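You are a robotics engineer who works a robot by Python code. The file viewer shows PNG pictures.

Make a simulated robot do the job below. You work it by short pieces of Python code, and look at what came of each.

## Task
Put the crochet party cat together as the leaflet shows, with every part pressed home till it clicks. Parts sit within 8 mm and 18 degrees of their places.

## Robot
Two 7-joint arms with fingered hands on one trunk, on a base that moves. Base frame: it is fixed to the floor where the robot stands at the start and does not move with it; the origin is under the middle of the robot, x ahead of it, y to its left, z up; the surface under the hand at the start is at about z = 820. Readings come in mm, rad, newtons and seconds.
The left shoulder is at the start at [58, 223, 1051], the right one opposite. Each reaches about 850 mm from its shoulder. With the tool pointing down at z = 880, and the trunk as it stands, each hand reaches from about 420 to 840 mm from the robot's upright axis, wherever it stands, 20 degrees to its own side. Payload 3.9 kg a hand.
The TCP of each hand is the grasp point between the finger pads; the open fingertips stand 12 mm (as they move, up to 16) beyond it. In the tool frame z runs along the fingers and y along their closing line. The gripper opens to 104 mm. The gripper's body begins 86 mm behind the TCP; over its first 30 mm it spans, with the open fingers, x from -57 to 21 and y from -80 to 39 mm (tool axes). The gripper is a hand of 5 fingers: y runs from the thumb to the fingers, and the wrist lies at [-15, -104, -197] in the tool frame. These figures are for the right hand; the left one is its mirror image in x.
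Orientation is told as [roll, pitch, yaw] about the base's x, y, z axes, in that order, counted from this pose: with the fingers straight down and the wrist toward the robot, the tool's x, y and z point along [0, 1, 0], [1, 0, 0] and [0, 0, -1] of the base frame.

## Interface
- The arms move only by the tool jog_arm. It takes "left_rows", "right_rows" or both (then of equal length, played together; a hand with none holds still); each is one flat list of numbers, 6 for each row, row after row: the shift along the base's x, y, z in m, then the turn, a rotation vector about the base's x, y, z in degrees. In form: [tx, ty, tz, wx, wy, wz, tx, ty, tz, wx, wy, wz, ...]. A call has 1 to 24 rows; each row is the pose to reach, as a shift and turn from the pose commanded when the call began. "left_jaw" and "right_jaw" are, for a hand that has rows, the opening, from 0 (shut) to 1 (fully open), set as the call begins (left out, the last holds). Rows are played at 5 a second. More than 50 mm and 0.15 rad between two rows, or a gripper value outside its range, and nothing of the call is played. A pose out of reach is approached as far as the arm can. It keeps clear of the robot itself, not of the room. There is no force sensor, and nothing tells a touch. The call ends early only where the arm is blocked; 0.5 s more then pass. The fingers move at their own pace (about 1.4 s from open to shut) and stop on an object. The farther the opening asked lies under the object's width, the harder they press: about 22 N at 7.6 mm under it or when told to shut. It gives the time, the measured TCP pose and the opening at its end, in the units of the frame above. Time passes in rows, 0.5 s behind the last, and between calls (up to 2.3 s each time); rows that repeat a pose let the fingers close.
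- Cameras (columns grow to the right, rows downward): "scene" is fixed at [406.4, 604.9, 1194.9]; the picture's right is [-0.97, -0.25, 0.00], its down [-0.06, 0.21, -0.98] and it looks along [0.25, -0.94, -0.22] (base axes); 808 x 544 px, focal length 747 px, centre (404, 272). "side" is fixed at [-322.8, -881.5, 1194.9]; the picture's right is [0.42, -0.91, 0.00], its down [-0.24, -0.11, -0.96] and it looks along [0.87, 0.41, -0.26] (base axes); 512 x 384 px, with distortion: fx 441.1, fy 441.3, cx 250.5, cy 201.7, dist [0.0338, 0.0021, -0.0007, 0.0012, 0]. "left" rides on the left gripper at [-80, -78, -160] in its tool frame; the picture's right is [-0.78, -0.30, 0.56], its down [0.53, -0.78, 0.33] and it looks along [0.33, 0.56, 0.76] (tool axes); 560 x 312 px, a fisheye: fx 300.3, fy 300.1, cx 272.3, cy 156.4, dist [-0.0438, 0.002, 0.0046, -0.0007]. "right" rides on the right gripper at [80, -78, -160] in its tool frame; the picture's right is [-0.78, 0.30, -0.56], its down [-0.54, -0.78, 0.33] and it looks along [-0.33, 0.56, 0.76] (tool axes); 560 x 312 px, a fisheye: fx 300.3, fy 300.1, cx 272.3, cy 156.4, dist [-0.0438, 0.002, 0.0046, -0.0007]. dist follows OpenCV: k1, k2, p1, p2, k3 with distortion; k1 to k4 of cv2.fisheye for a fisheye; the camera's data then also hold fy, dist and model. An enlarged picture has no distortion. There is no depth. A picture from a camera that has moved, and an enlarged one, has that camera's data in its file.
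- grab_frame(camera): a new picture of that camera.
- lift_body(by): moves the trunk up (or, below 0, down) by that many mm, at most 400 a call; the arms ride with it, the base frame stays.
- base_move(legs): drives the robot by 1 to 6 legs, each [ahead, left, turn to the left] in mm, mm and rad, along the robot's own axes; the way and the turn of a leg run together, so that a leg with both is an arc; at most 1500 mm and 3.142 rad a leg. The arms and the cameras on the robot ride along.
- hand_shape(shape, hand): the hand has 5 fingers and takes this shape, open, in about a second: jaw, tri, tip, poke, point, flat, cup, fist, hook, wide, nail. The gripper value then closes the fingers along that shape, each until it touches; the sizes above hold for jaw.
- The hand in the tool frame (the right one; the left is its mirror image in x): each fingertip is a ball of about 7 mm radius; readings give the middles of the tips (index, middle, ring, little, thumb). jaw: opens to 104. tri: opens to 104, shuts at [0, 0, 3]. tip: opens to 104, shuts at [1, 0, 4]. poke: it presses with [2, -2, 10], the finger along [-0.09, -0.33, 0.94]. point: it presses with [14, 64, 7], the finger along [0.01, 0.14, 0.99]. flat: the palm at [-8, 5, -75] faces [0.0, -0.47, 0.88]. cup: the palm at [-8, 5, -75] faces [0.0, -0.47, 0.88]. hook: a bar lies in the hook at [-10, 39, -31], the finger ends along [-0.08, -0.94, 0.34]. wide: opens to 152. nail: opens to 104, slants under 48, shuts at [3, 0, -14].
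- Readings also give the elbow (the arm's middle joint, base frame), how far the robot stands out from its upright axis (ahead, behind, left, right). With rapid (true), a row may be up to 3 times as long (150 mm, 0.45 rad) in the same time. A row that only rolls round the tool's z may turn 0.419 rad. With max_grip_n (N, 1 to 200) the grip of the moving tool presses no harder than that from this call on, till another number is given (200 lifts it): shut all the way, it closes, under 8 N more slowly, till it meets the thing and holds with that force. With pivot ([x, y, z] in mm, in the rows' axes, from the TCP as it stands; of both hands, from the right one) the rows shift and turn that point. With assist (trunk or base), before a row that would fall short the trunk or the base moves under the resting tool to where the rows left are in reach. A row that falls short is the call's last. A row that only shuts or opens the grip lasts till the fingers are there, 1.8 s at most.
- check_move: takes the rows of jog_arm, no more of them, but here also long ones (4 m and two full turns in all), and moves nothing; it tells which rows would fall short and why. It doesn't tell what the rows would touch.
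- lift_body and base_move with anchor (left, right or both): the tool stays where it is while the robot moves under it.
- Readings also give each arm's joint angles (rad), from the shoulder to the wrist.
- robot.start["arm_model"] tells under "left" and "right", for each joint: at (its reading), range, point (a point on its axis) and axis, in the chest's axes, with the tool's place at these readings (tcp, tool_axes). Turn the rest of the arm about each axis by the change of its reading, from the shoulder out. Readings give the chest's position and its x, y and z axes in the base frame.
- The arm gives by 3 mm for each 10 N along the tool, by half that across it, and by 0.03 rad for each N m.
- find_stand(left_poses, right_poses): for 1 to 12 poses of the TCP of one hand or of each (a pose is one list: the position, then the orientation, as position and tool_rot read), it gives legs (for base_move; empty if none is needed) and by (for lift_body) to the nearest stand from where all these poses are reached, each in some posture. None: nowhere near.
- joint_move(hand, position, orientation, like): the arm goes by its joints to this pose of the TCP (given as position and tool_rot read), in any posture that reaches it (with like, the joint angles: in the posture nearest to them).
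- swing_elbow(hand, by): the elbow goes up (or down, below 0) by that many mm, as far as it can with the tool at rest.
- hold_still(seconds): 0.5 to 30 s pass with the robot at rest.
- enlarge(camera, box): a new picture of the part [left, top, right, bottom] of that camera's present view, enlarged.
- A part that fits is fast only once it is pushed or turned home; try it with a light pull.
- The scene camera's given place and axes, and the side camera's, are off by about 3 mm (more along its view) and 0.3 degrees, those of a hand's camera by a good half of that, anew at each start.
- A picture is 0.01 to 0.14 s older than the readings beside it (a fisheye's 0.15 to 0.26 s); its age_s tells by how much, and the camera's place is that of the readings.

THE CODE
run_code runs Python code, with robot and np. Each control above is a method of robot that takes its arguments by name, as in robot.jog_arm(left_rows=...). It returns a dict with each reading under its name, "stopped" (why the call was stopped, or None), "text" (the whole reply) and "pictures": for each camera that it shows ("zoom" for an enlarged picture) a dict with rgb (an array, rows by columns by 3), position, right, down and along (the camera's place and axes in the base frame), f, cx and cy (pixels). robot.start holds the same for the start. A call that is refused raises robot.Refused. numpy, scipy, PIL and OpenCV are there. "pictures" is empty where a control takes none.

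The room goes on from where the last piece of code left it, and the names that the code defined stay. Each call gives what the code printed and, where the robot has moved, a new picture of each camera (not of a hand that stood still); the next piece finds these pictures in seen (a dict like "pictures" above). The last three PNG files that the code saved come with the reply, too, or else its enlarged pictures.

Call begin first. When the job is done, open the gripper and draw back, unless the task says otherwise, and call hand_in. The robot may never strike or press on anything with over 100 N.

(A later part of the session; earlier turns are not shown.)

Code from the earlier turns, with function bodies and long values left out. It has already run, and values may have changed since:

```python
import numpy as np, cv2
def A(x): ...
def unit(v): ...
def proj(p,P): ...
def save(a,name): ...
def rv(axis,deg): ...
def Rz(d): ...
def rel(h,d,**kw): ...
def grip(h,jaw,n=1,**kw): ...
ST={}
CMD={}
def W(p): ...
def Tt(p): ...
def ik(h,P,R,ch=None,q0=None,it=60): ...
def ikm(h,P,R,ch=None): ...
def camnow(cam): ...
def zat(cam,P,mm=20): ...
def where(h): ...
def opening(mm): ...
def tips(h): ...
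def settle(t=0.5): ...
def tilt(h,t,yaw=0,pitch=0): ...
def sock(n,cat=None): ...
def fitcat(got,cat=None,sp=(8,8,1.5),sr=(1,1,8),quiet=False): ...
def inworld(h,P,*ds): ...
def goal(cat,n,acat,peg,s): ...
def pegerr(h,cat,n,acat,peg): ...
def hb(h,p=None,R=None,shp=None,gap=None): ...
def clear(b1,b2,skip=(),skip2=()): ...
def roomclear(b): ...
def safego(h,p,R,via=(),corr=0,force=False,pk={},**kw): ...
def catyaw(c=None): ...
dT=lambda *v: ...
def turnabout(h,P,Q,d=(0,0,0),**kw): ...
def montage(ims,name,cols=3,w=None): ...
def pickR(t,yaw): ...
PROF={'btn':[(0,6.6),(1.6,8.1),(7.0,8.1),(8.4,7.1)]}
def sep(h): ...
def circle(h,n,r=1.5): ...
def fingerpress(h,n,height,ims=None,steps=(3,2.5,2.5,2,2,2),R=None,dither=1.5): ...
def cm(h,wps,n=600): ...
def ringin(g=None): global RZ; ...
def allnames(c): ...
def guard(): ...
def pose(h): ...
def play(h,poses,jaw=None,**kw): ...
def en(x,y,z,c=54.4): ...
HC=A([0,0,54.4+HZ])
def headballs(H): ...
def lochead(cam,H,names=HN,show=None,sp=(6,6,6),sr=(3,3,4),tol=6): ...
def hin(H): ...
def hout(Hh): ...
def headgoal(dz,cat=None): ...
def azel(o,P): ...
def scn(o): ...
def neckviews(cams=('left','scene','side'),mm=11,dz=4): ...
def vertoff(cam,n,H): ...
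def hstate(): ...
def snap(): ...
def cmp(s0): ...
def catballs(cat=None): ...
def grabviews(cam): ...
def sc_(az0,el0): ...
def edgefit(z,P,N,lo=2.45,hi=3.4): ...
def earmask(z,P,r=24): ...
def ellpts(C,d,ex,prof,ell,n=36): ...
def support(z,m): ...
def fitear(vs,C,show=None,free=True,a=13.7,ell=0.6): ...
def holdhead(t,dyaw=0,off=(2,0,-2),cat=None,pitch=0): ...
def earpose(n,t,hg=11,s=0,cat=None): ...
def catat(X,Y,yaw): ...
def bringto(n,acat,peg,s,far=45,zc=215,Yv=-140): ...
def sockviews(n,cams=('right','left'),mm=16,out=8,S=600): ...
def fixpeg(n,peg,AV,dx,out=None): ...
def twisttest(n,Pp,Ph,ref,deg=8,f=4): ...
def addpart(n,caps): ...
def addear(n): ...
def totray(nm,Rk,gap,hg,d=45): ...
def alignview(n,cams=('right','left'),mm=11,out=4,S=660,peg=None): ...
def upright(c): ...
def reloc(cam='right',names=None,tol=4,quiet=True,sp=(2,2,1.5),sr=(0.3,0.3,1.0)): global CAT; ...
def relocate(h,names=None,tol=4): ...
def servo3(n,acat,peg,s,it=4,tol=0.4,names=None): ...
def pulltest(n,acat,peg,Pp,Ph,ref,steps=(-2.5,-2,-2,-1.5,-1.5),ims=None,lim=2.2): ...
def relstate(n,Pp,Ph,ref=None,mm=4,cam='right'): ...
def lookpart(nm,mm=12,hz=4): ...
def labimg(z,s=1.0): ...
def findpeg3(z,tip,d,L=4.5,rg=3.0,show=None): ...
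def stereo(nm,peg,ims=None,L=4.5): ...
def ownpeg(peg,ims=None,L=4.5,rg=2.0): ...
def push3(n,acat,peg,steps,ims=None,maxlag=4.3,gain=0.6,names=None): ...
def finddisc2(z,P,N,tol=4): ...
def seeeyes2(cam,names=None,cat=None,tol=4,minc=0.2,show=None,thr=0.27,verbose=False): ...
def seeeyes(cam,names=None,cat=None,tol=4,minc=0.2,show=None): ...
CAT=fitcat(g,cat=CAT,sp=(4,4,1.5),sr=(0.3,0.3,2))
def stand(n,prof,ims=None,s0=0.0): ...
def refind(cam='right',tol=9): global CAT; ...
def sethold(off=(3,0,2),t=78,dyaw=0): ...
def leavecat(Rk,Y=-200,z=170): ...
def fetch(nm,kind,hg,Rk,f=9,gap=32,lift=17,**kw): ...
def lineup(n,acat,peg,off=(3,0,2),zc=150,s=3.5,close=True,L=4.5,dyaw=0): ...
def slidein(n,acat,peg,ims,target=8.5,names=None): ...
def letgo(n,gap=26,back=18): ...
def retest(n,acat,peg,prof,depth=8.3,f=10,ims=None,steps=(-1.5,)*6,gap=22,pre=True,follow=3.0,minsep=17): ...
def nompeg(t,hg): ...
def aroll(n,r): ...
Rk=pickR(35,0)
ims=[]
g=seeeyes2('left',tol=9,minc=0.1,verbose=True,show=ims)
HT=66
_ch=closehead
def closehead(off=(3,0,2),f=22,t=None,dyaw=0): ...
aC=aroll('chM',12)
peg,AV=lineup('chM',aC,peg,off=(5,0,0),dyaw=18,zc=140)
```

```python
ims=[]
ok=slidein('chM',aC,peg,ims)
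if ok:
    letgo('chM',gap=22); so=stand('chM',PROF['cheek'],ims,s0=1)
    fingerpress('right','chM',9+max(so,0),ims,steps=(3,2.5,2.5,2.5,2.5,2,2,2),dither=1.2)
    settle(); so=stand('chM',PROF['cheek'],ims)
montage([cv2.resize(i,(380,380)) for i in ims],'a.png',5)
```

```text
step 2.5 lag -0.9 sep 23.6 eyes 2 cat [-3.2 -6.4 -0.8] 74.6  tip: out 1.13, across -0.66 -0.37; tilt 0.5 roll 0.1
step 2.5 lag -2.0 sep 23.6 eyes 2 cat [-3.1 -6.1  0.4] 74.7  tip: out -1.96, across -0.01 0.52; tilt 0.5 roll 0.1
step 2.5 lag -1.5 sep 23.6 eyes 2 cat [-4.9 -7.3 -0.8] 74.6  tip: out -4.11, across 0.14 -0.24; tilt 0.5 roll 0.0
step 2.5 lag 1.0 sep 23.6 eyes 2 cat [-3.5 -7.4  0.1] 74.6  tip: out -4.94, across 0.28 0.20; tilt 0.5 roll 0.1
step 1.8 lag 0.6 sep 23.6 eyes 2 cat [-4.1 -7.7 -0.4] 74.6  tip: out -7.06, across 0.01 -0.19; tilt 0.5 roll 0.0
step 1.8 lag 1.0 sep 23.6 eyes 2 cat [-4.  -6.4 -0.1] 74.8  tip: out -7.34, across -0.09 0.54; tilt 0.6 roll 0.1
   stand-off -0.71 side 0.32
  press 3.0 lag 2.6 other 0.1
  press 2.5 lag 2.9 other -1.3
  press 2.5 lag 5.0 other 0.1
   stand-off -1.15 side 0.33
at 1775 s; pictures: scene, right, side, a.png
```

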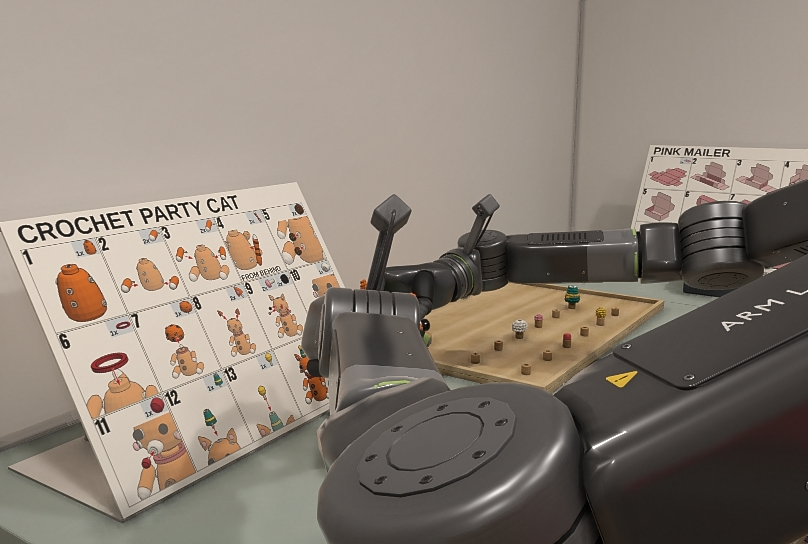

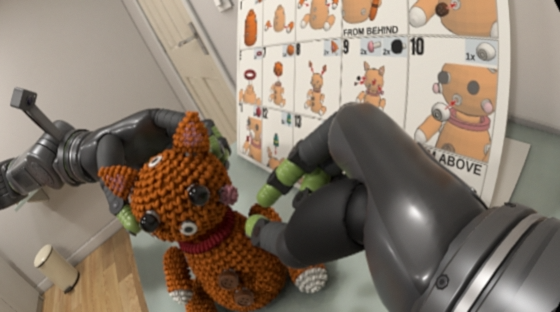

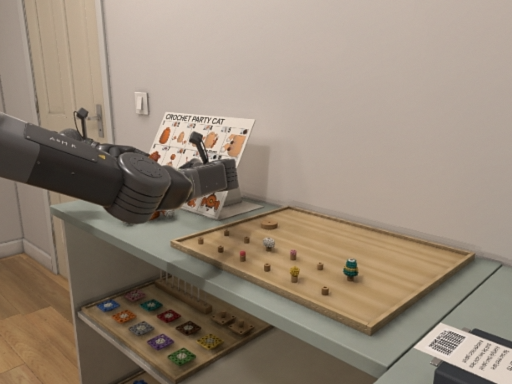

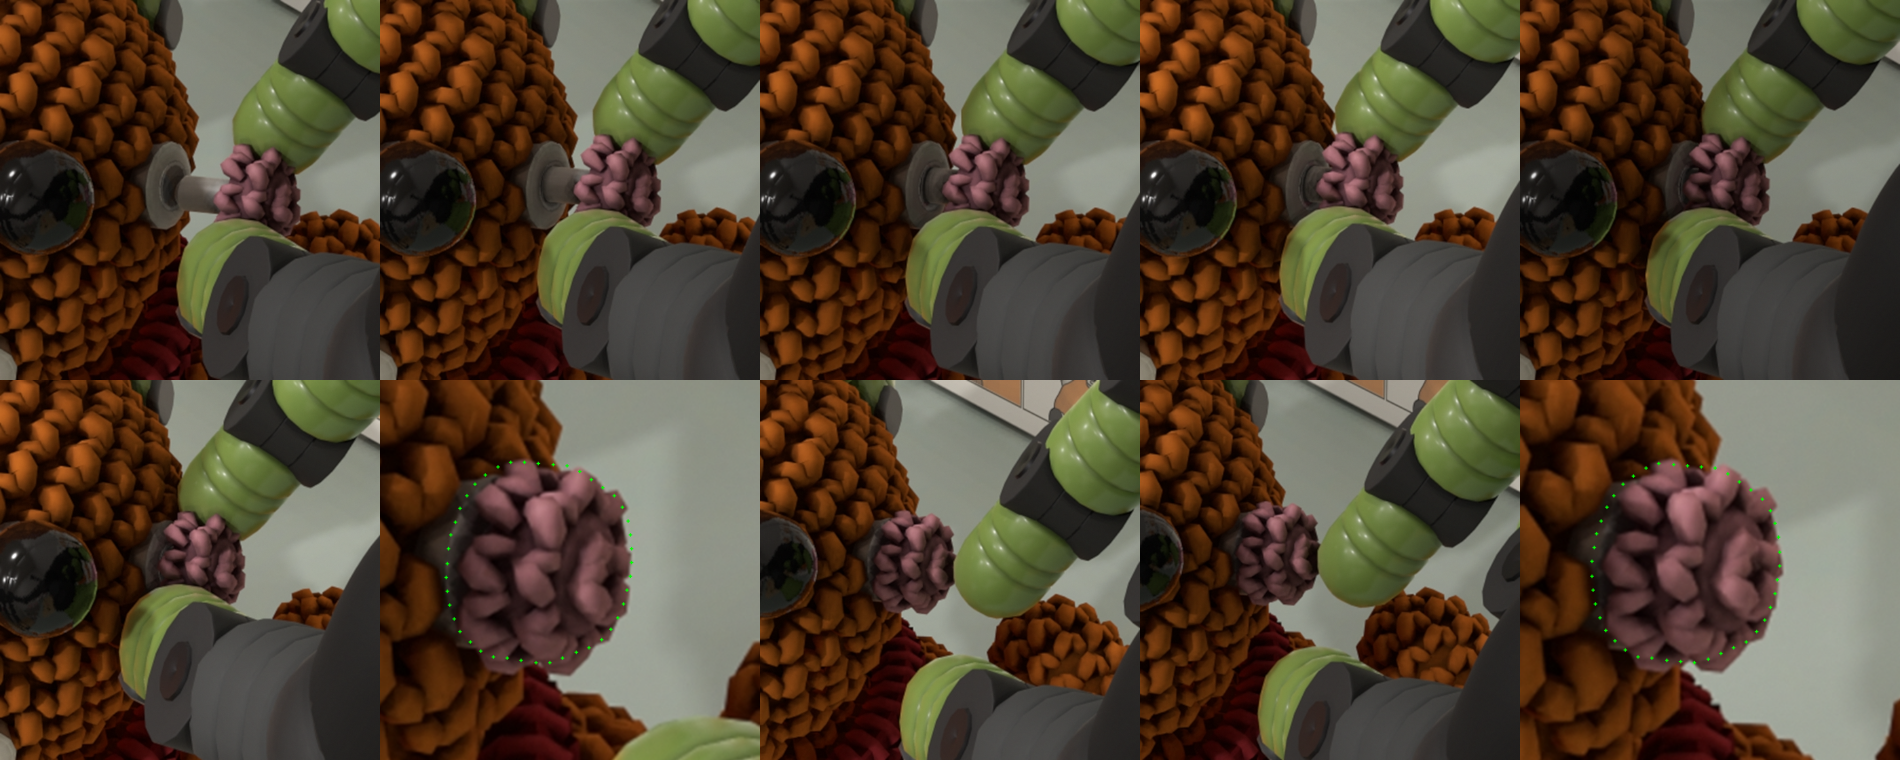

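```python
where('right'); where('left')
N=sock('chM')[1]; p,R=pose('right')
print(clear(hb('right'),catballs()),clear(hb('right'),hb('left')),roomclear(hb('right')))
for k in (10,20,26,32):
    o=ik('right',p-N*k,R); print(k,o['err'],o['marg'],o['q'].round(2), clear(hb('right',p-N*k,R),catballs(),skip=('f0t',)), clear(hb('right',p-N*k,R),hb('left')))
r=cm('right',[(p-N*k,R) for k in (10,20,26,32)],500)
print(ST['text'][-600:])
```

```text
right T [ 36.7 -70.6 116.3] gap 9.0 cmd err [ 0.7 -1.6  0.2] 0.1 elbow [-247. -390.  194.] q [1.138, 0.351, -1.051, 0.831, 2.403, -1.007, -0.386]
left T [ -4.2   0.6 137. ] gap 71.8 cmd err [-0.6 -1.6  0.9] 0.3 elbow [-341.  389.  216.] q [1.066, 0.862, -1.223, 1.768, 1.082, -0.309, 1.435]
(28.0, 'f0t', 'head') (50.5, 'f0t', 'f0t') {'table': (90.4, 'f3'), 'wall': (237.2, 'palm'), 'leaflet': (49.0, 'palm')}
10 4.797831616588876e-13 0.5576658036991378 [ 0.94  0.16 -0.38  0.89  1.71 -1.24 -0.21] (21.1, 'tht', 'eyeM') (42.1, 'f0t', 'f0t')
20 2.826117986770792e-13 0.5621498336977364 [ 0.92  0.16 -0.4   0.94  1.71 -1.21 -0.18] (12.0, 'tht', 'head') (34.4, 'f0t', 'f0t')
26 3.924381577435932e-13 0.5644637720593841 [ 0.91  0.16 -0.42  0.96  1.72 -1.2  -0.16] (6.8, 'tht', 'head') (30.2, 'f0t', 'f0t')
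32 3.6982233778422173e-13 0.5665273974774201 [ 0.9   0.17 -0.43  0.99  1.72 -1.18 -0.14] (1.3, 'tht', 'head') (26.4, 'f0t', 'f0t')
every row is in reach
right fingertips at the last pose, as now bent (base frame): [[637.0, -155.0, 944.0], [631.0, -208.0, 952.0], [633.0, -221.0, 940.0], [636.0, -232.0, 933.0], [616.0, -160.0, 939.0]]
_position: [635.8, -192.0, 936.3]
right_tool_rot: [1.157, -0.201, 0.206]
right_finger_gap: 9.0
right_shape: tip
right_fingertips: [[1.5, 11.1, 4.5], [-9.8, -4.2, -47.0], [-25.4, -7.5, -54.8], [-36.1, -9.1, -62.1], [0.3, -11.8, 2.5]]
right_joint angles: [1.138, 0.351, -1.051, 0.831, 2.403, -1.007, -0.386]
right_elbow: [258.3, -392.0, 1014.2]
trunk travel left (down, up): [-270.0, 122.0]
robot x, y, heading: [76.5, 16.2, -0.341]
stands out: [677.0, 384.0, 535.0, 396.0]
chest position: [66.7, 16.5, 1153.7]
chest axes: [[0.94, -0.3365, -0.0571], [0.337, 0.9415, -0.0005], [0.0539, -0.0188, 0.9984]]
at 1775 s; pictures: scene, side
```

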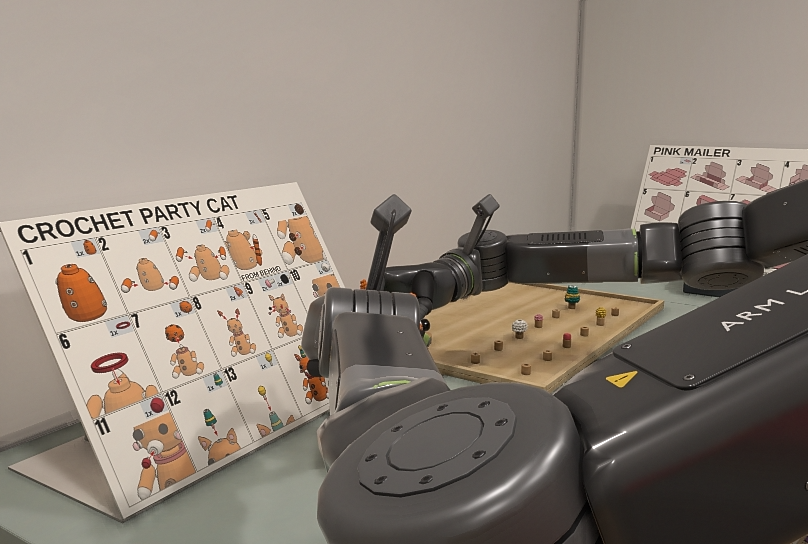

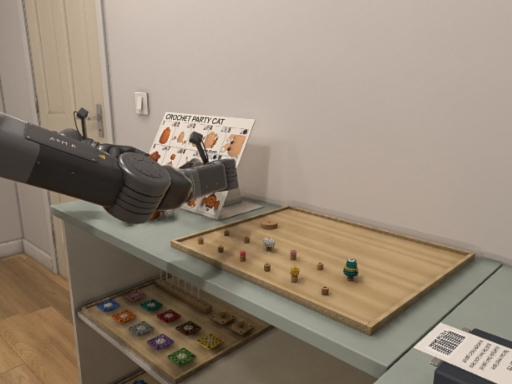

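```python
def tipgap(n):
    P,N=sock(n); p,R=pose('right'); t=p+R@A([0.5,ST['right_fingertips'][0][1],3.8]); e=t-P; o=e@N
    return o,e-o*N
def press2(n,height,ims=None,maxlag=4.5,steps=(3,2.5,2,2,2,2,2,1.5,1.5),dither=1.2,back=22,start=4,names=None):
    grip('right',opening(8),n=2,max_grip_n=200); settle()
    for i in range(3):
        reloc('right',names); o,l=tipgap(n); N=sock(n)[1]; e=-l+N*(height+7+start-o)
        if np.linalg.norm(l)<0.7 and abs(height+7+start-o)<2: break
        rel('right',e*(1 if i==0 else 0.8),step=5); settle()
    reloc('right',names); N=sock(n)[1]; o0,l=tipgap(n); print('start gap %.1f lat %.1f'%(o0-height-7,np.linalg.norm(l)))
    lr=lambda h:(pose(h)[0]-CMD[h][0])@N
    a0,b0=lr('right'),lr('left'); tot=0; hc0=CAT[0]+CAT[1]@HC
    for s_ in steps:
        rel('right',-N*s_-(l*0.5 if o0-tot>height+6 else 0),step=2.5); settle(); tot+=s_
        k=reloc('right',names); o,l=tipgap(n); squeeze=tot-(o0-o)
        print('cmd %.1f gap %.1f lat %.1f squeeze %.1f lag %.1f left %.1f head %.1f eyes %d'%(tot,o-height-7,np.linalg.norm(l),squeeze,lr('right')-a0,b0-lr('left'),(hc0-CAT[0]-CAT[1]@HC)@N,k))
        if ims is not None: ims.append(cv2.resize(zat('right',sock(n)[0]+N*6,18)['rgb'],(380,380)))
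        if np.linalg.norm(l)>4.5: print('slipping off'); break
        if squeeze>7.5 and (lr('right')-a0>maxlag or squeeze>10.5): break
    if dither: circle('right',n,dither); settle()
    rel('right',N*back,step=4); settle()
ims=[]
press2('chM',8.5,ims)
so=stand('chM',PROF['cheek'],ims)
montage([cv2.resize(i,(380,380)) for i in ims],'a.png',5)
```

```text
start gap 3.0 lat 0.6
cmd 3.0 gap 2.6 lat 1.2 squeeze 2.6 lag -0.3 left -0.3 head 2.8 eyes 2
cmd 5.5 gap 2.4 lat 0.9 squeeze 5.0 lag 3.1 left 0.2 head 1.8 eyes 2
cmd 7.5 gap 2.0 lat 0.2 squeeze 6.5 lag 3.7 left 0.2 head 2.7 eyes 2
cmd 9.5 gap 2.0 lat 0.2 squeeze 8.5 lag 5.4 left 2.3 head 3.1 eyes 2
   stand-off -1.10 side 0.28
at 1787 s; pictures: scene, side, a.png
```

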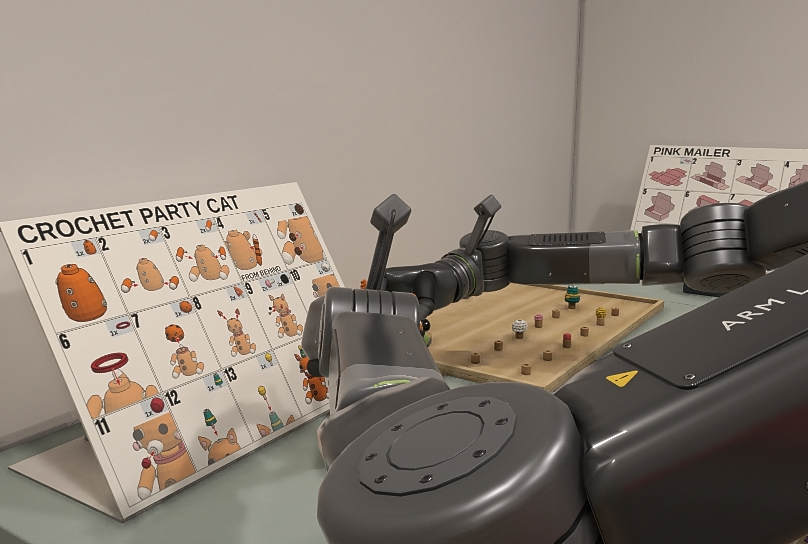

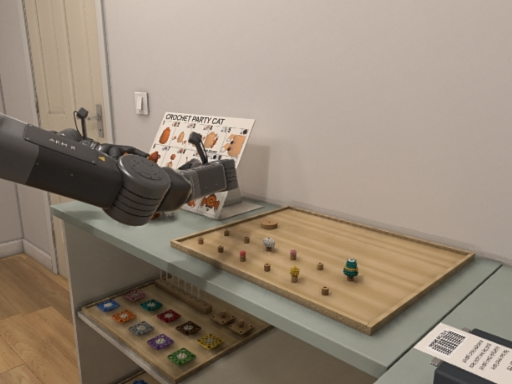

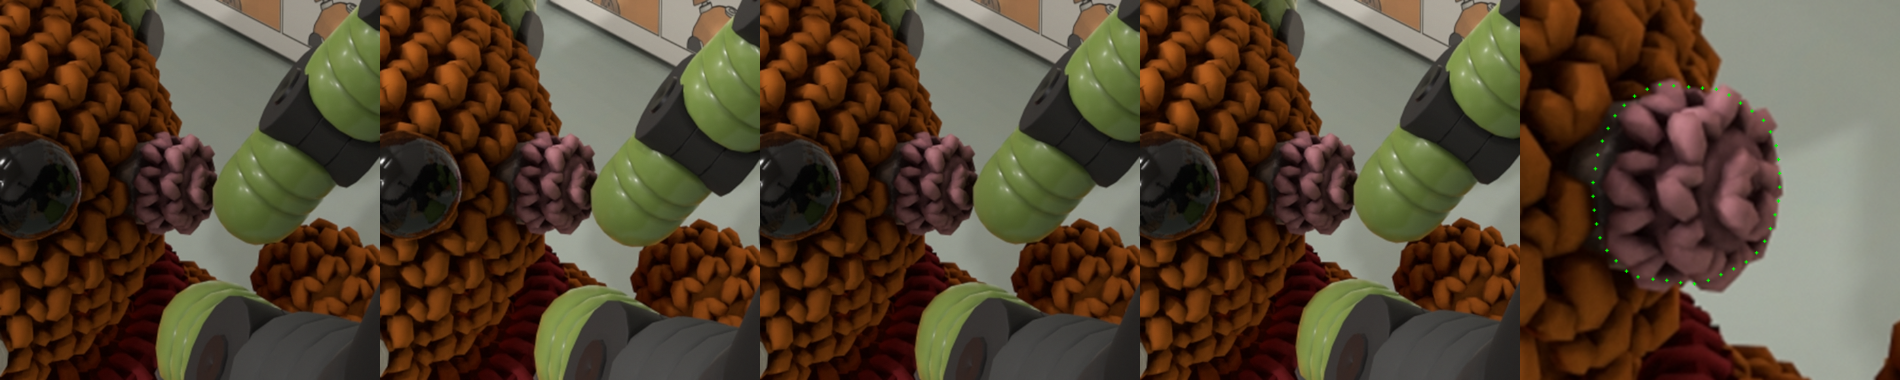

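```python
def partpatch(n,h,r,cam='right'):
    P,N=sock(n); v=A(camnow(cam)['position'])-P; l=unit(v-(v@N)*N)
    Pp=CAT[1].T@(P+N*h+l*r-CAT[0]); Ph=CAT[1].T@(P-N*5+l*12-CAT[0]); return Pp,Ph
ims=[]
d_,tot=retest('chM',aC,peg,PROF['cheek'],ims=ims,depth=7.8,gap=20)
N=sock('chM')[1]
if d_<1:
    rel('right',-N*(tot-2),step=2); settle(); reloc('right')
    P=sock('chM')[0]; ims.append(cv2.resize(zat('right',P+N*3,12)['rgb'],(380,380)))
    grip('right',0,n=1,max_grip_n=5)
    turnabout('right',P,rv(N,14),astep=3); settle(); reloc('right'); ims.append(cv2.resize(zat('right',P+N*3,12)['rgb'],(380,380)))
montage(ims,'a.png',4)
```

```text
tip: out 19.27, across -12.10 -1.30; tilt 0.3 roll -0.1
  tip: out 6.26, across 0.92 0.91; tilt 0.3 roll 0.1
  tip: out 5.70, across 0.25 0.49; tilt 0.4 roll 0.0
  tip: out 5.70, across 0.25 0.51; tilt 0.4 roll 0.0
  tip: out -1.80, across -0.26 -0.07; tilt 0.4 roll 0.0
step 2.5 lag -1.8 sep 33.4 eyes 2 cat [-4.3 -7.5 -0.2] 74.5  tip: out -6.24, across 0.31 -0.54; tilt 0.4 roll 0.0
step 1.9 lag -2.4 sep 33.4 eyes 2 cat [-5.  -7.1 -0.2] 74.5  tip: out -7.88, across -0.62 -1.04; tilt 0.3 roll 0.0
sep 25.0
   stand-off -1.47 side 0.55
  tip: out -7.81, across -0.86 -1.00; tilt 0.4 roll 0.0
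   stand-off -1.49 side 0.35
pulled 1.5 lag -0.8 sep 25.0 hand-vs-head 0.7
   stand-off -1.43 side 0.70
pulled 3.0 lag -0.1 sep 22.9 hand-vs-head 3.2
   stand-off -1.29 side 0.47
pulled 4.5 lag -0.6 sep 22.9 hand-vs-head 4.0
   stand-off -1.39 side 0.24
pulled 6.0 lag -0.3 sep 20.5 hand-vs-head 5.3
   stand-off -1.75 side 0.52
pulled 7.5 lag 0.9 sep 14.1 hand-vs-head 8.4
at 1806 s; pictures: scene, right, side, a.png
```

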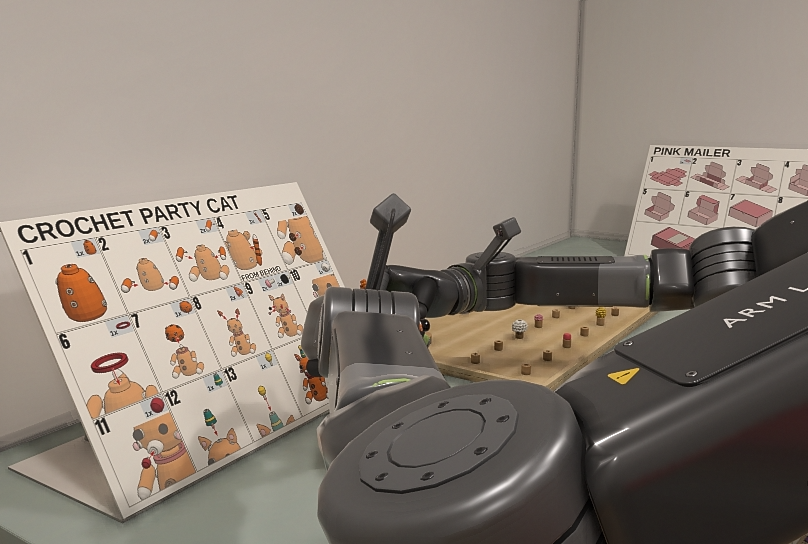

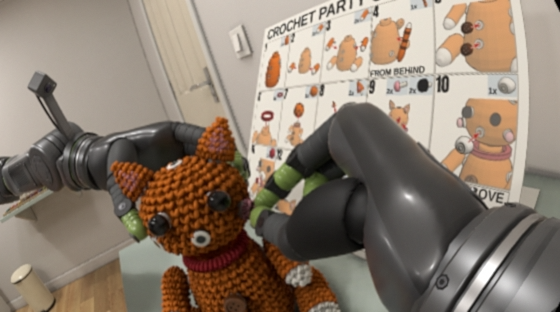

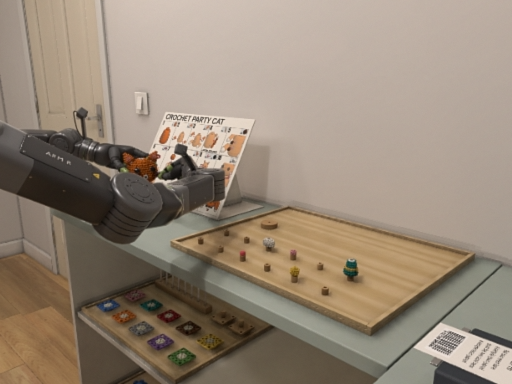

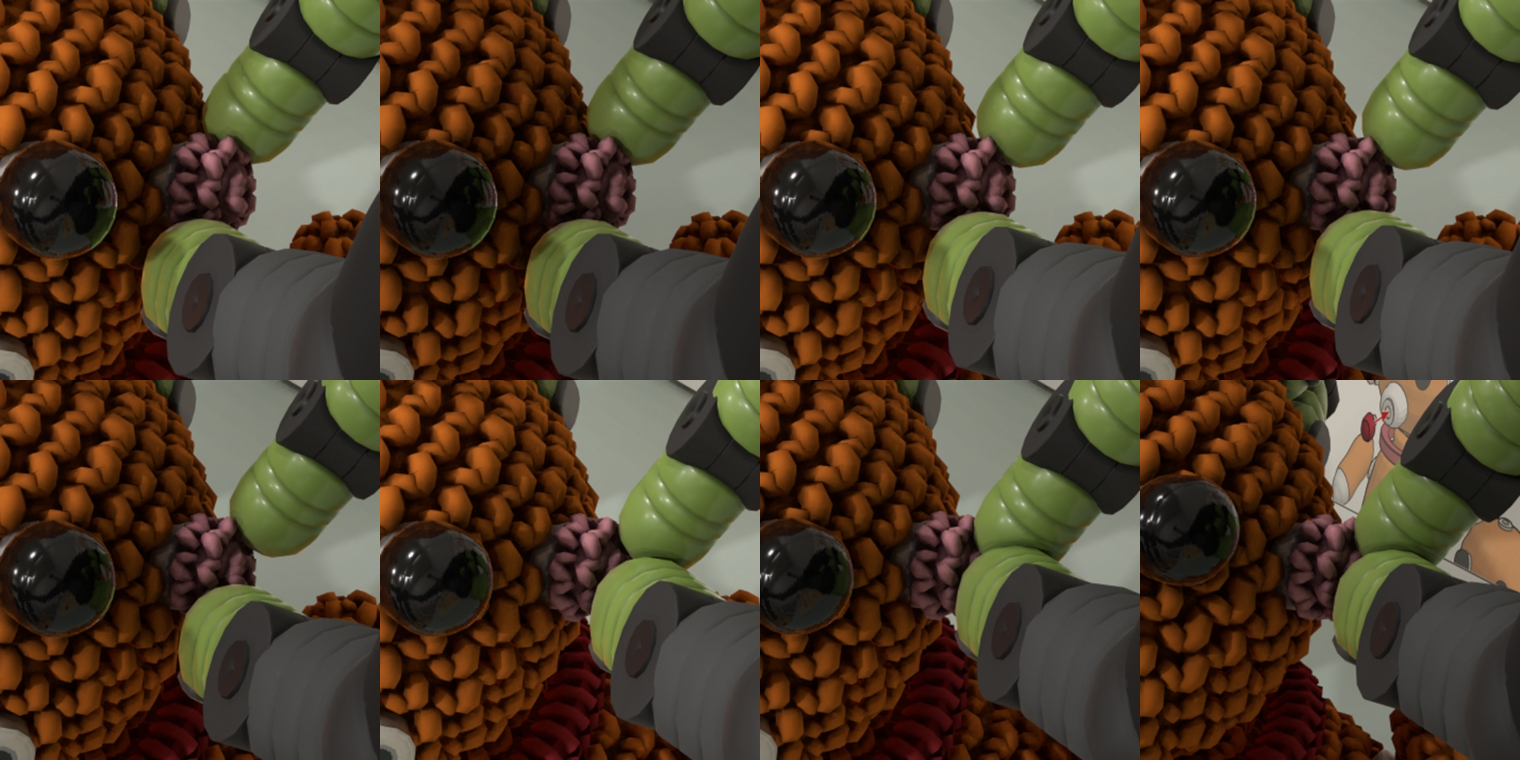

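```python
def twist2(n,acat,peg,deg,depth,ims,f=6,gap=20,h=4.5,r=6.5,regrip=True):
    N=sock(n)[1]
    if regrip:
        grip('right',opening(gap),n=2,max_grip_n=f)
        servo3(n,acat,peg,-3,it=2,tol=0.6)
        for k in range(3):
            o=(inworld('right',*peg)[0]-sock(n)[0])@sock(n)[1]
            if o<-depth+0.5: break
            push3(n,acat,peg,[min(2.5,o+depth+0.2)])
        grip('right',0,n=4,max_grip_n=f); settle(); print('sep',sep('right'))
    reloc('right'); P,N=sock(n); v=A(camnow('right')['position'])-P; l=unit(v-(v@N)*N); t_=np.cross(N,l)
    def strip_():
        P,N=sock(n); z=zat('right',P+N*h,12); a=np.radians(np.linspace(-50,50,201)); hh=np.linspace(h+3.5,h-3.5,62)
        X=P+hh[:,None,None]*N+r*(np.cos(a)[None,:,None]*l+np.sin(a)[None,:,None]*t_)
        uv=proj(z,X.reshape(-1,3)).reshape(len(hh),len(a),2).astype(np.float32)
        ims.append(cv2.resize(z['rgb'],(402,402))); return cv2.remap(z['rgb'],uv[...,0],uv[...,1],cv2.INTER_CUBIC)
    s0=strip_()
    turnabout('right',P,rv(N,deg),astep=3); settle(); reloc('right'); s1=strip_()
    g0,g1=[cv2.cvtColor(x,cv2.COLOR_RGB2GRAY).astype(np.float32) for x in (s0,s1)]
    m=cv2.matchTemplate(g1,g0[10:-10,60:-60],cv2.TM_CCOEFF_NORMED); _,mx,_,loc=cv2.minMaxLoc(m)
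    print('hand turned %.0f, part turned %.1f against the head (match %.2f, axial %.2f)'%(deg,(loc[0]-60)*0.5,mx,(10-loc[1])*7/61))
    ims.append(cv2.resize(np.vstack([s0,s1]),(402,248)))
N=sock('chM')[1]
rel('right',N*5,step=2.5); settle()
ims=[]
twist2('chM',aroll('chM',26),peg,-14,7.8,ims)
montage(ims,'a.png',3)
```

```text
tip: out -0.12, across -1.64 -1.17; tilt 0.3 roll -0.0
  tip: out -3.14, across -0.26 -0.17; tilt 0.4 roll 0.3
step 2.5 lag -1.2 sep 34.6 eyes 1 cat [-4.1 -7.7 -1.3] 74.8  tip: out -6.40, across 0.07 -0.30; tilt 0.3 roll 0.4
step 1.6 lag -3.1 sep 34.6 eyes 1 cat [-5.2 -6.3  0.1] 74.5  tip: out -7.69, across -0.28 -0.32; tilt 0.5 roll 0.2
sep 26.2
hand turned -14, part turned -1.0 against the head (match 0.97, axial -0.11)
at 1816 s; pictures: scene, right, side, a.png
```

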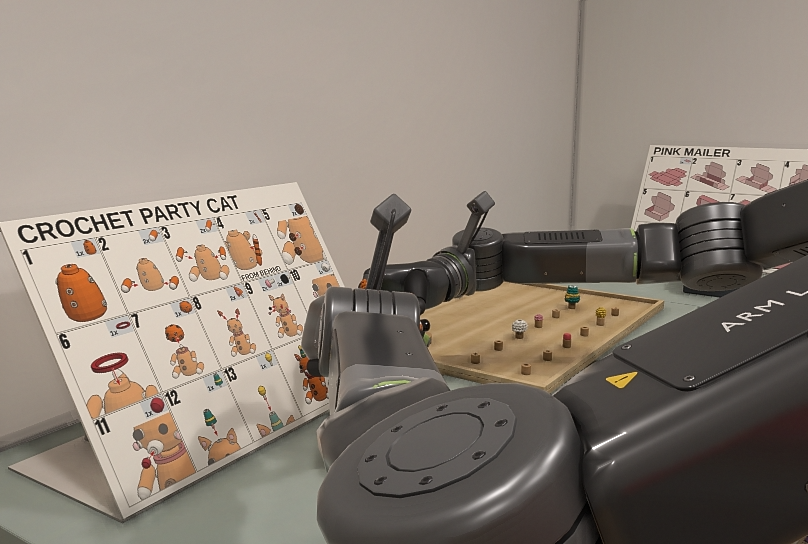

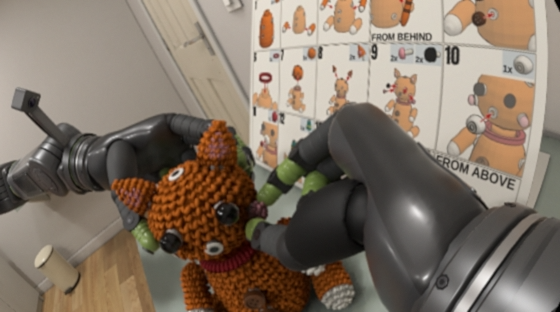

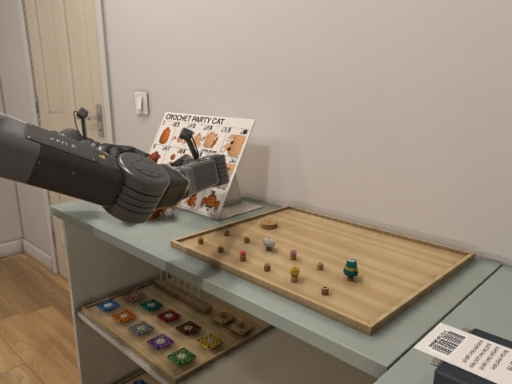

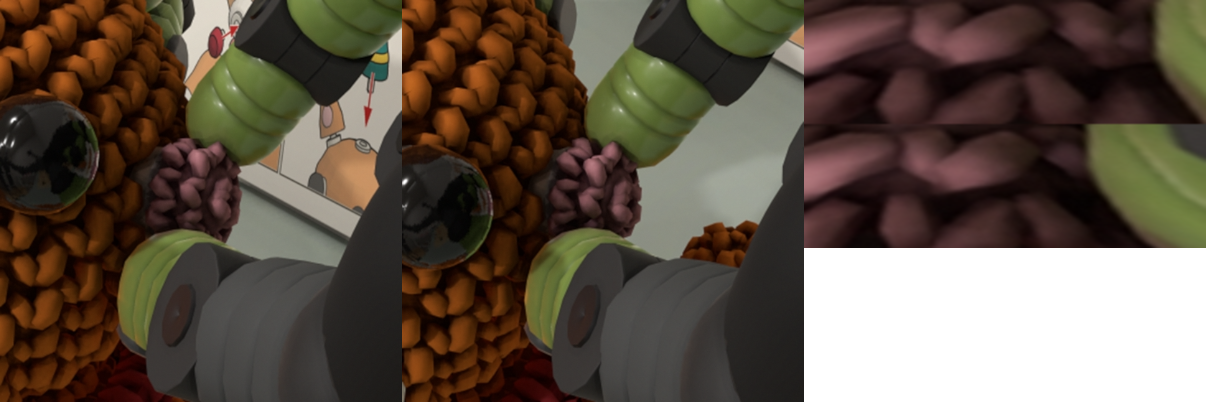

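```python
rel('right',N*2.0,step=2); settle(); reloc('right'); pegerr('right',CAT,'chM',aC,peg); print(sep('right'))
ims=[]
twist2('chM',aC,peg,12,6,ims,regrip=False); print(sep('right'))
montage(ims,'a.png',3)
```

```text
tip: out -6.52, across 0.07 -0.10; tilt 0.4 roll 0.4
23.9
hand turned 12, part turned 0.0 against the head (match 0.98, axial 0.11)
24.2
at 1819 s; pictures: scene, right, side, a.png
```

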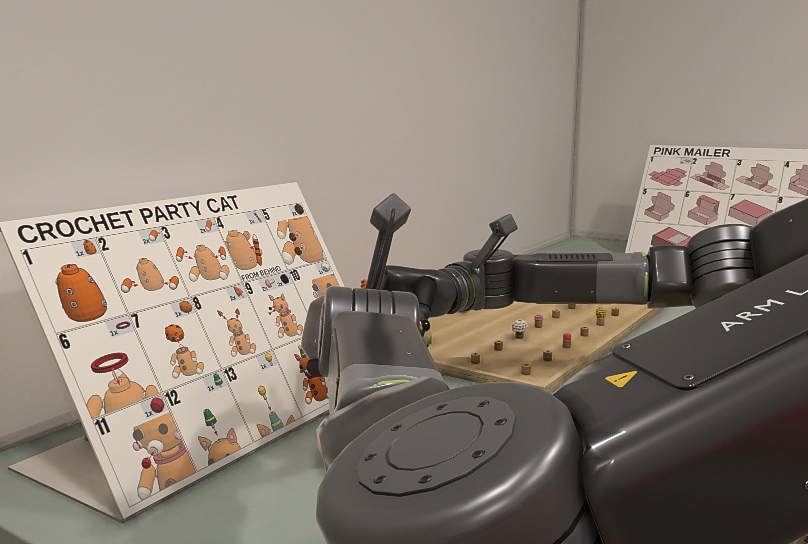

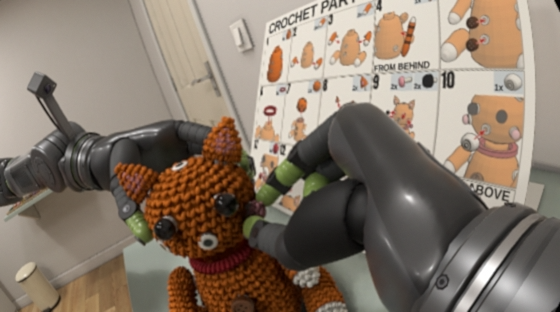

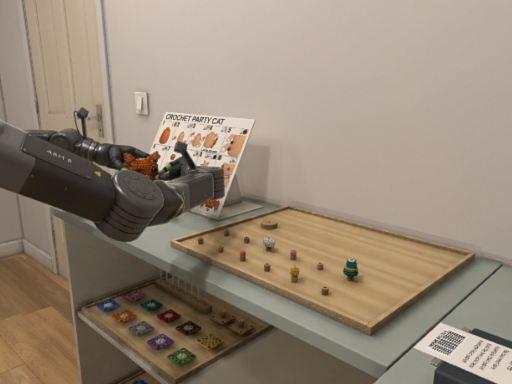

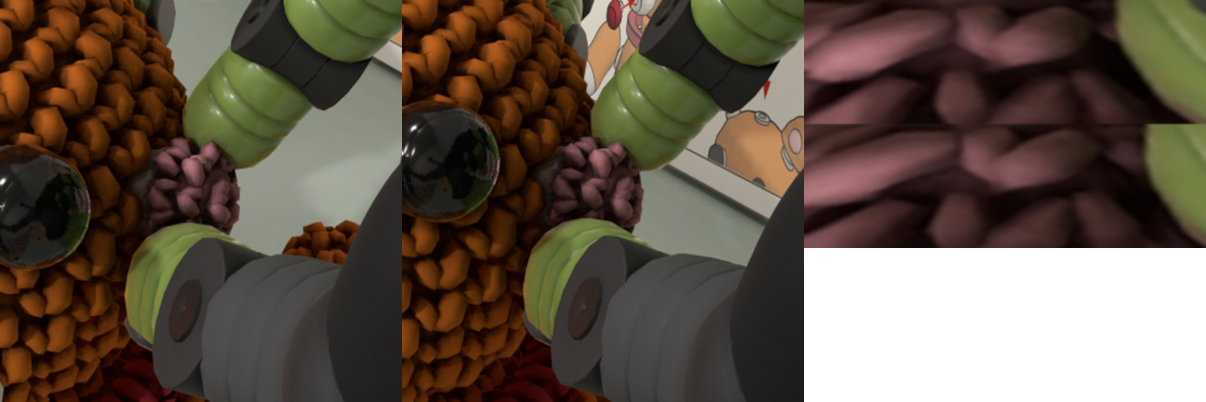

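```python
N=sock('chM')[1]
grip('right',opening(22),n=3); rel('right',N*22,step=6); settle()
addpart('chM',[(4,5,7,np.zeros(3),np.zeros(3))])
reloc('right',quiet=False)
Rk=pickR(35,0)
pc,Rc=pose('right'); pv_,Rv_=W([-10,-150,150]),tilt('right',45,0)
safego('right',pv_,Rv_,via=[(pc+dT(5,-45,15),Rc)],step=25,astep=7)
def turncat(deg,shift=(0,0,0)):
    global CAT
    hc_=CAT[0]+CAT[1]@HC; pl,Rl=pose('left'); o=ik('left',hc_+Rz(deg)@(pl-hc_)+dT(*shift),Rz(deg)@Rl); print('end marg',o['marg'],o['q'].round(2))
    rel('left',[0,0,2.5],step=1.5)
    turnabout('left',hc_+[0,0,2.5],Rz(deg),d=dT(*shift),astep=3,step=4); rel('left',[0,0,-3.0],step=1.5); settle()
    CAT=(hc_+Rz(deg)@(CAT[0]-hc_)+dT(*shift),Rz(deg)@CAT[1])
    grip('left',0,n=1,max_grip_n=6); grip('left',opening(98),n=3); settle()
turncat(24,(0,2,0))
refind(); where('left')
save(zat('right',sock('neck')[0],90)['rgb'],'a.png')
```

```text
cat by ['right'] ['muz'] T [-3.17 -6.75 -0.1 ] rpy [ 0.36 -0.11 74.25] res 0.00 sd [0.8 1.6 0.9 0.3 0.3 1. ]
right plan: err 0.0 margin 0.60 q6 -0.91 {'cat': (33.0, 'f0t', 'chM')} elbow [-323. -490.  169.]
end marg 0.498242357964644 [ 0.41  0.32 -0.39  2.02  0.27 -0.96  1.51]
top 0.82; muz 0.61; chP 0.65; cat by ['right'] ['top', 'muz', 'chP'] T [-3.23 -7.87  0.52] rpy [ 0.04 -0.02 95.95] res 0.03 sd [0.3 0.3 0.3 0.1 0.1 0.2]
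left T [ -5.3   0.9 136.3] gap 94.7 cmd err [ 1.1 -2.5  0.7] 0.1 elbow [-371.  342.  120.] q [0.66, 0.654, -0.796, 2.007, 0.19, -0.845, 2.046]
at 1834 s; pictures: scene, right, left, side, a.png
```

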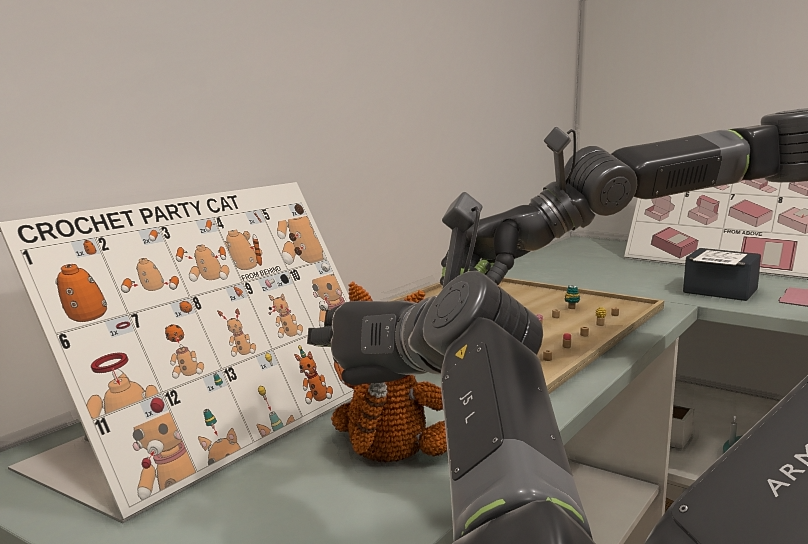

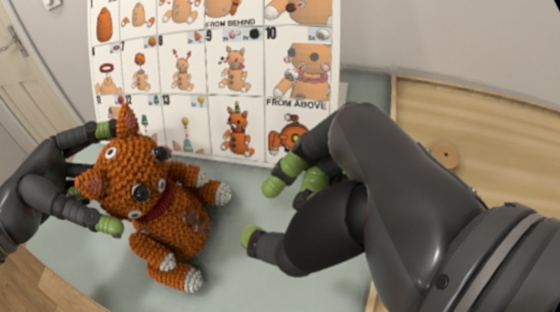

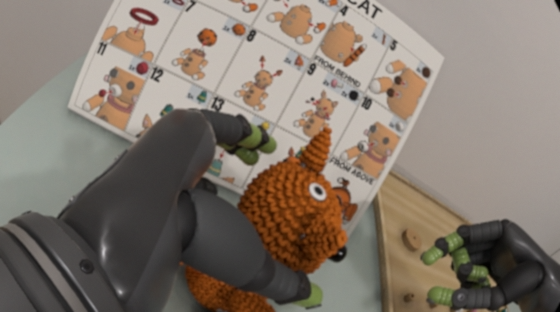

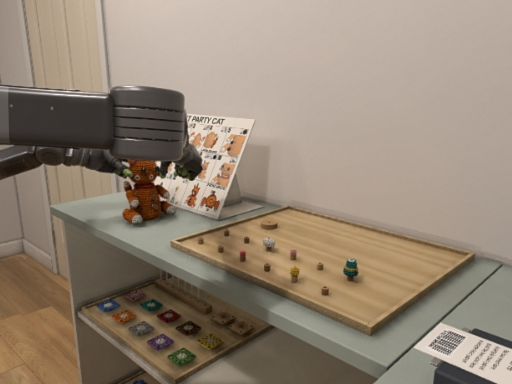

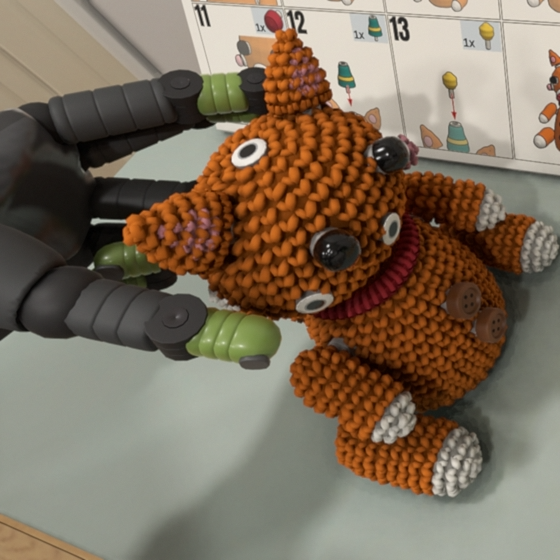

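```python
aC=aroll('chP',-15)
p_,R_=goal(CAT,'chP',aC,nompeg(35,4.5),-8); bR=hb('right',p_,R_,'tip',22); print(ikm('right',p_,R_)['marg'],clear(bR,catballs(),skip2=('head',)))
pf=p_-R_[:,1]*11+sock('chP')[1]*10; bF=hb('right',pf,R_,'tip',8)
for dy,off in [(-8,(7,0,1)),(-12,(7,0,1)),(-16,(7,0,1)),(-16,(7,0,4))]:
    pL,RL=holdhead(HT,dy,off=off); b=hb('left',pL,RL,'tri',74)
    print(dy,off,clear(b,catballs(),skip2=('head',)),clear(b,bR),clear(b,bF),clear(hb('left',pL,RL,'tri',96),catballs()))
sethold(off=(7,0,1),dyaw=-13,t=HT)
peg0,peg=fetch('cheek2','cheek',5.0,Rk)
```

```text
0.38448330084889654 (10.3, 'f0t', 'eyeP')
-8 (7, 0, 1) (5.1, 'f0t', 'earM') (11.4, 'tht', 'tht') (18.7, 'tht', 'tht') (6.7, 'f0t', 'head')
-12 (7, 0, 1) (4.5, 'f0t', 'earM') (14.3, 'tht', 'tht') (21.5, 'tht', 'tht') (6.3, 'f1t', 'head')
-16 (7, 0, 1) (3.5, 'f0', 'earM') (17.3, 'tht', 'tht') (24.4, 'tht', 'tht') (5.9, 'f0t', 'head')
-16 (7, 0, 4) (1.8, 'f0', 'earM') (18.2, 'tht', 'tht') (25.2, 'tht', 'tht') (5.9, 'f1t', 'head')
left plan: err 0.0 margin 0.55 q6 -0.62 {'cat': (5.3, 'tht', 'head')} elbow [-347.  333.  134.]
right plan: err 0.0 margin 0.66 q6 -0.71 {'table': (39.5, 'f0t'), 'tray': (21.9, 'f0t', 'cheek2')} elbow [-327. -532.  230.]
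right plan: err 0.0 margin 0.82 q6 -1.16 {'table': (10.4, 'f0t'), 'tray': (38.3, 'f0', 'muzzle')} elbow [-321. -534.  248.]
  part moved [1.2 0.5 0.2] grown -0.00
  part moved [ 0.9  1.3 -1.4] grown 0.07
  off in tool [-1.4 -0.5  0.4]
  part moved [ 1.2  1.  -0.6] grown -0.05
  off in tool [ 0.8 -0.3 -1. ]
  part moved [ 0.7  0.4 -0. ] grown 0.00
  off in tool [1.4 1.  0.6]
  part moved [ 1.2  1.  -0.7] grown -0.19
  off in tool [-0.9  0.7  0.7]
  part moved [0.6 0.  0.5] grown -0.25
sep 24.6 24.6
slip mm [0.16 0.02]
right holder shift [1.1 0.4 0.2] grown 0.05 peg score 9.5
side holder shift [0.  0.3 0.6] grown -0.06 peg score 9.3
peg tip in tool [ 6.01  1.02 15.82] was [ 6.93  1.26 15.23] miss [0.06 0.06]
at 1854 s; pictures: scene, right, left, side, a.png
```

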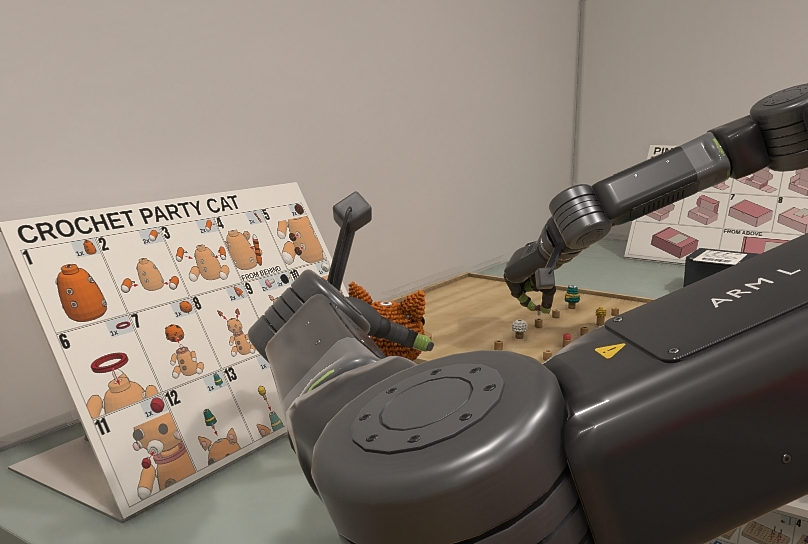

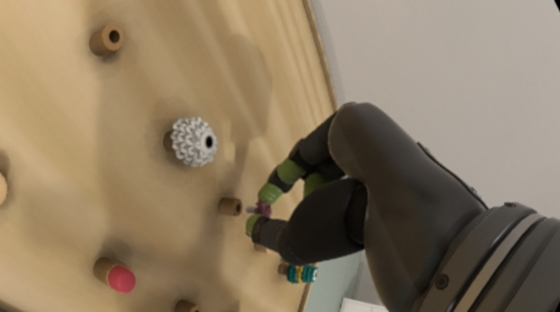

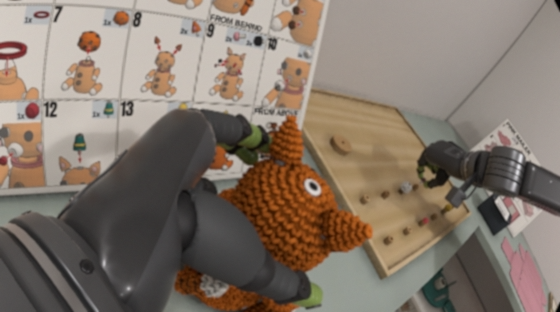

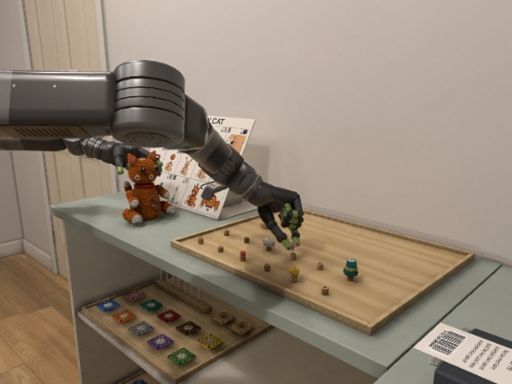

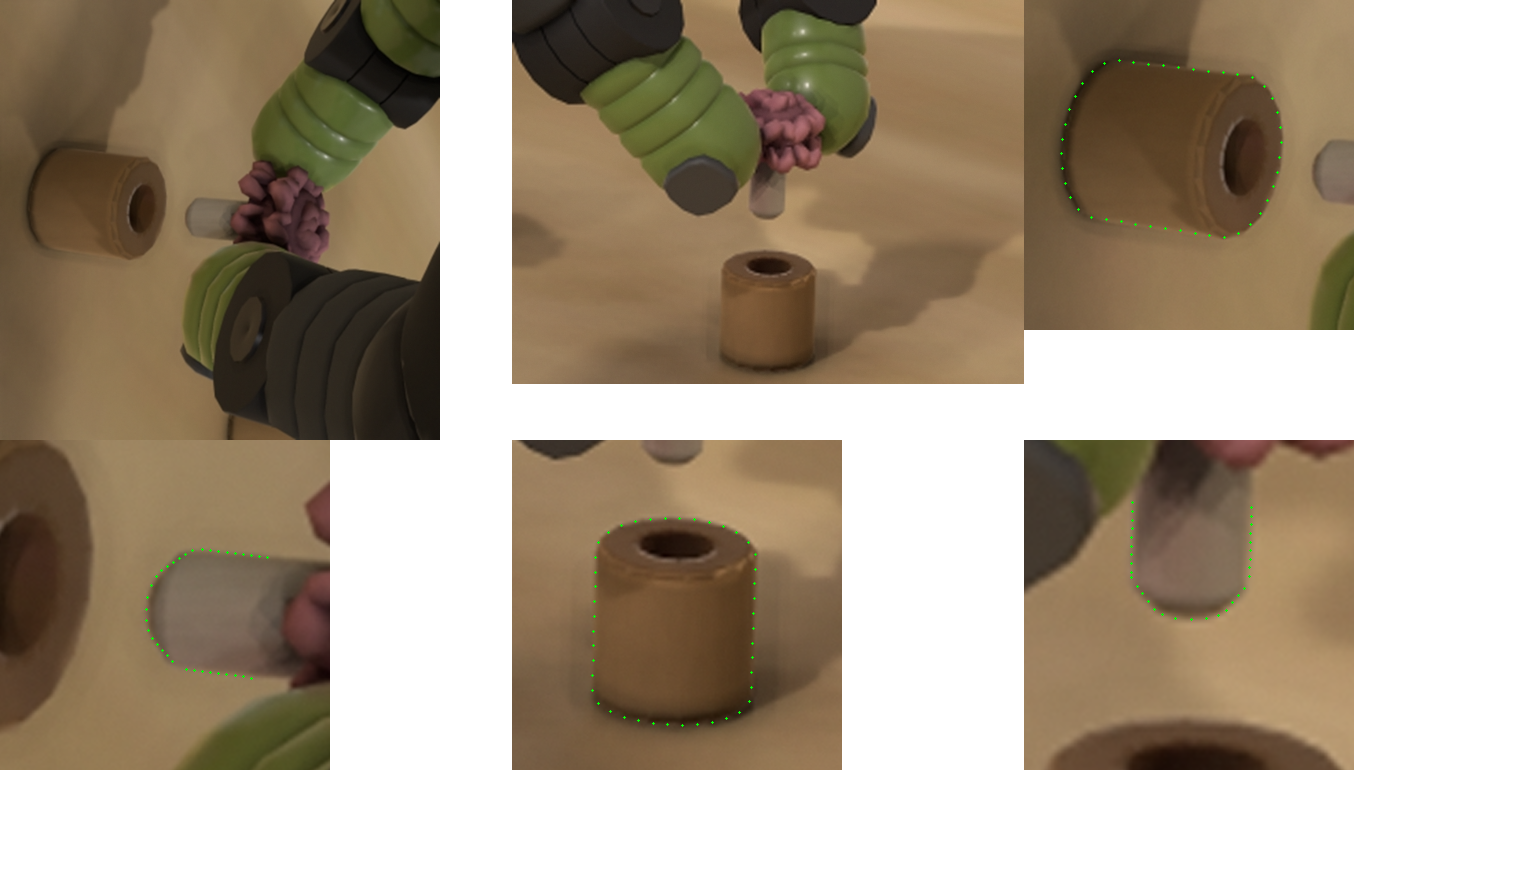

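```python
peg,AV=lineup('chP',aC,peg,off=(7,0,1),dyaw=-13,zc=140)
```

```text
right plan: err 0.0 margin 0.32 q6 -1.20 {'cat': (23.7, 'f0t', 'head'), 'hand': (37.8, 'tht', 'tht')} elbow [-427. -285.   25.]
right T [-57.8 -54.1 124.6] gap 7.6 cmd err [-0.5 -1.   1.8] 0.3 elbow [-293. -430.  151.] q [0.953, 0.489, -1.26, 2.11, 0.035, -1.396, 2.709]
left off [ 1.6 -1.5 -1.1]
gap 73.0
cat by ['right'] ['top', 'chP'] T [-3.31 -8.21 -0.77] rpy [ 0.02 -0.02 97.04] res 0.01 sd [0.5 0.5 0.2 0.3 0.3 0.4]
2
own view: tip moved [0.22 0.01 0.09] score 12.2
  tip: out 14.82, across -1.72 2.97; tilt 1.1 roll 0.4
  tip: out 3.73, across 0.01 -0.71; tilt 0.4 roll 0.0
  tip: out 3.60, across 0.71 0.41; tilt 0.3 roll -0.1
  tip: out 3.31, across -0.02 -1.13; tilt 0.4 roll -0.1
  tip: out 4.05, across 0.39 1.09; tilt 0.2 roll -0.1
right right in cat [ 0.78  0.6  -0.18] view off-axis 59 px/mm 30.0
at 1871 s; pictures: scene, right, left, side, a.png
```

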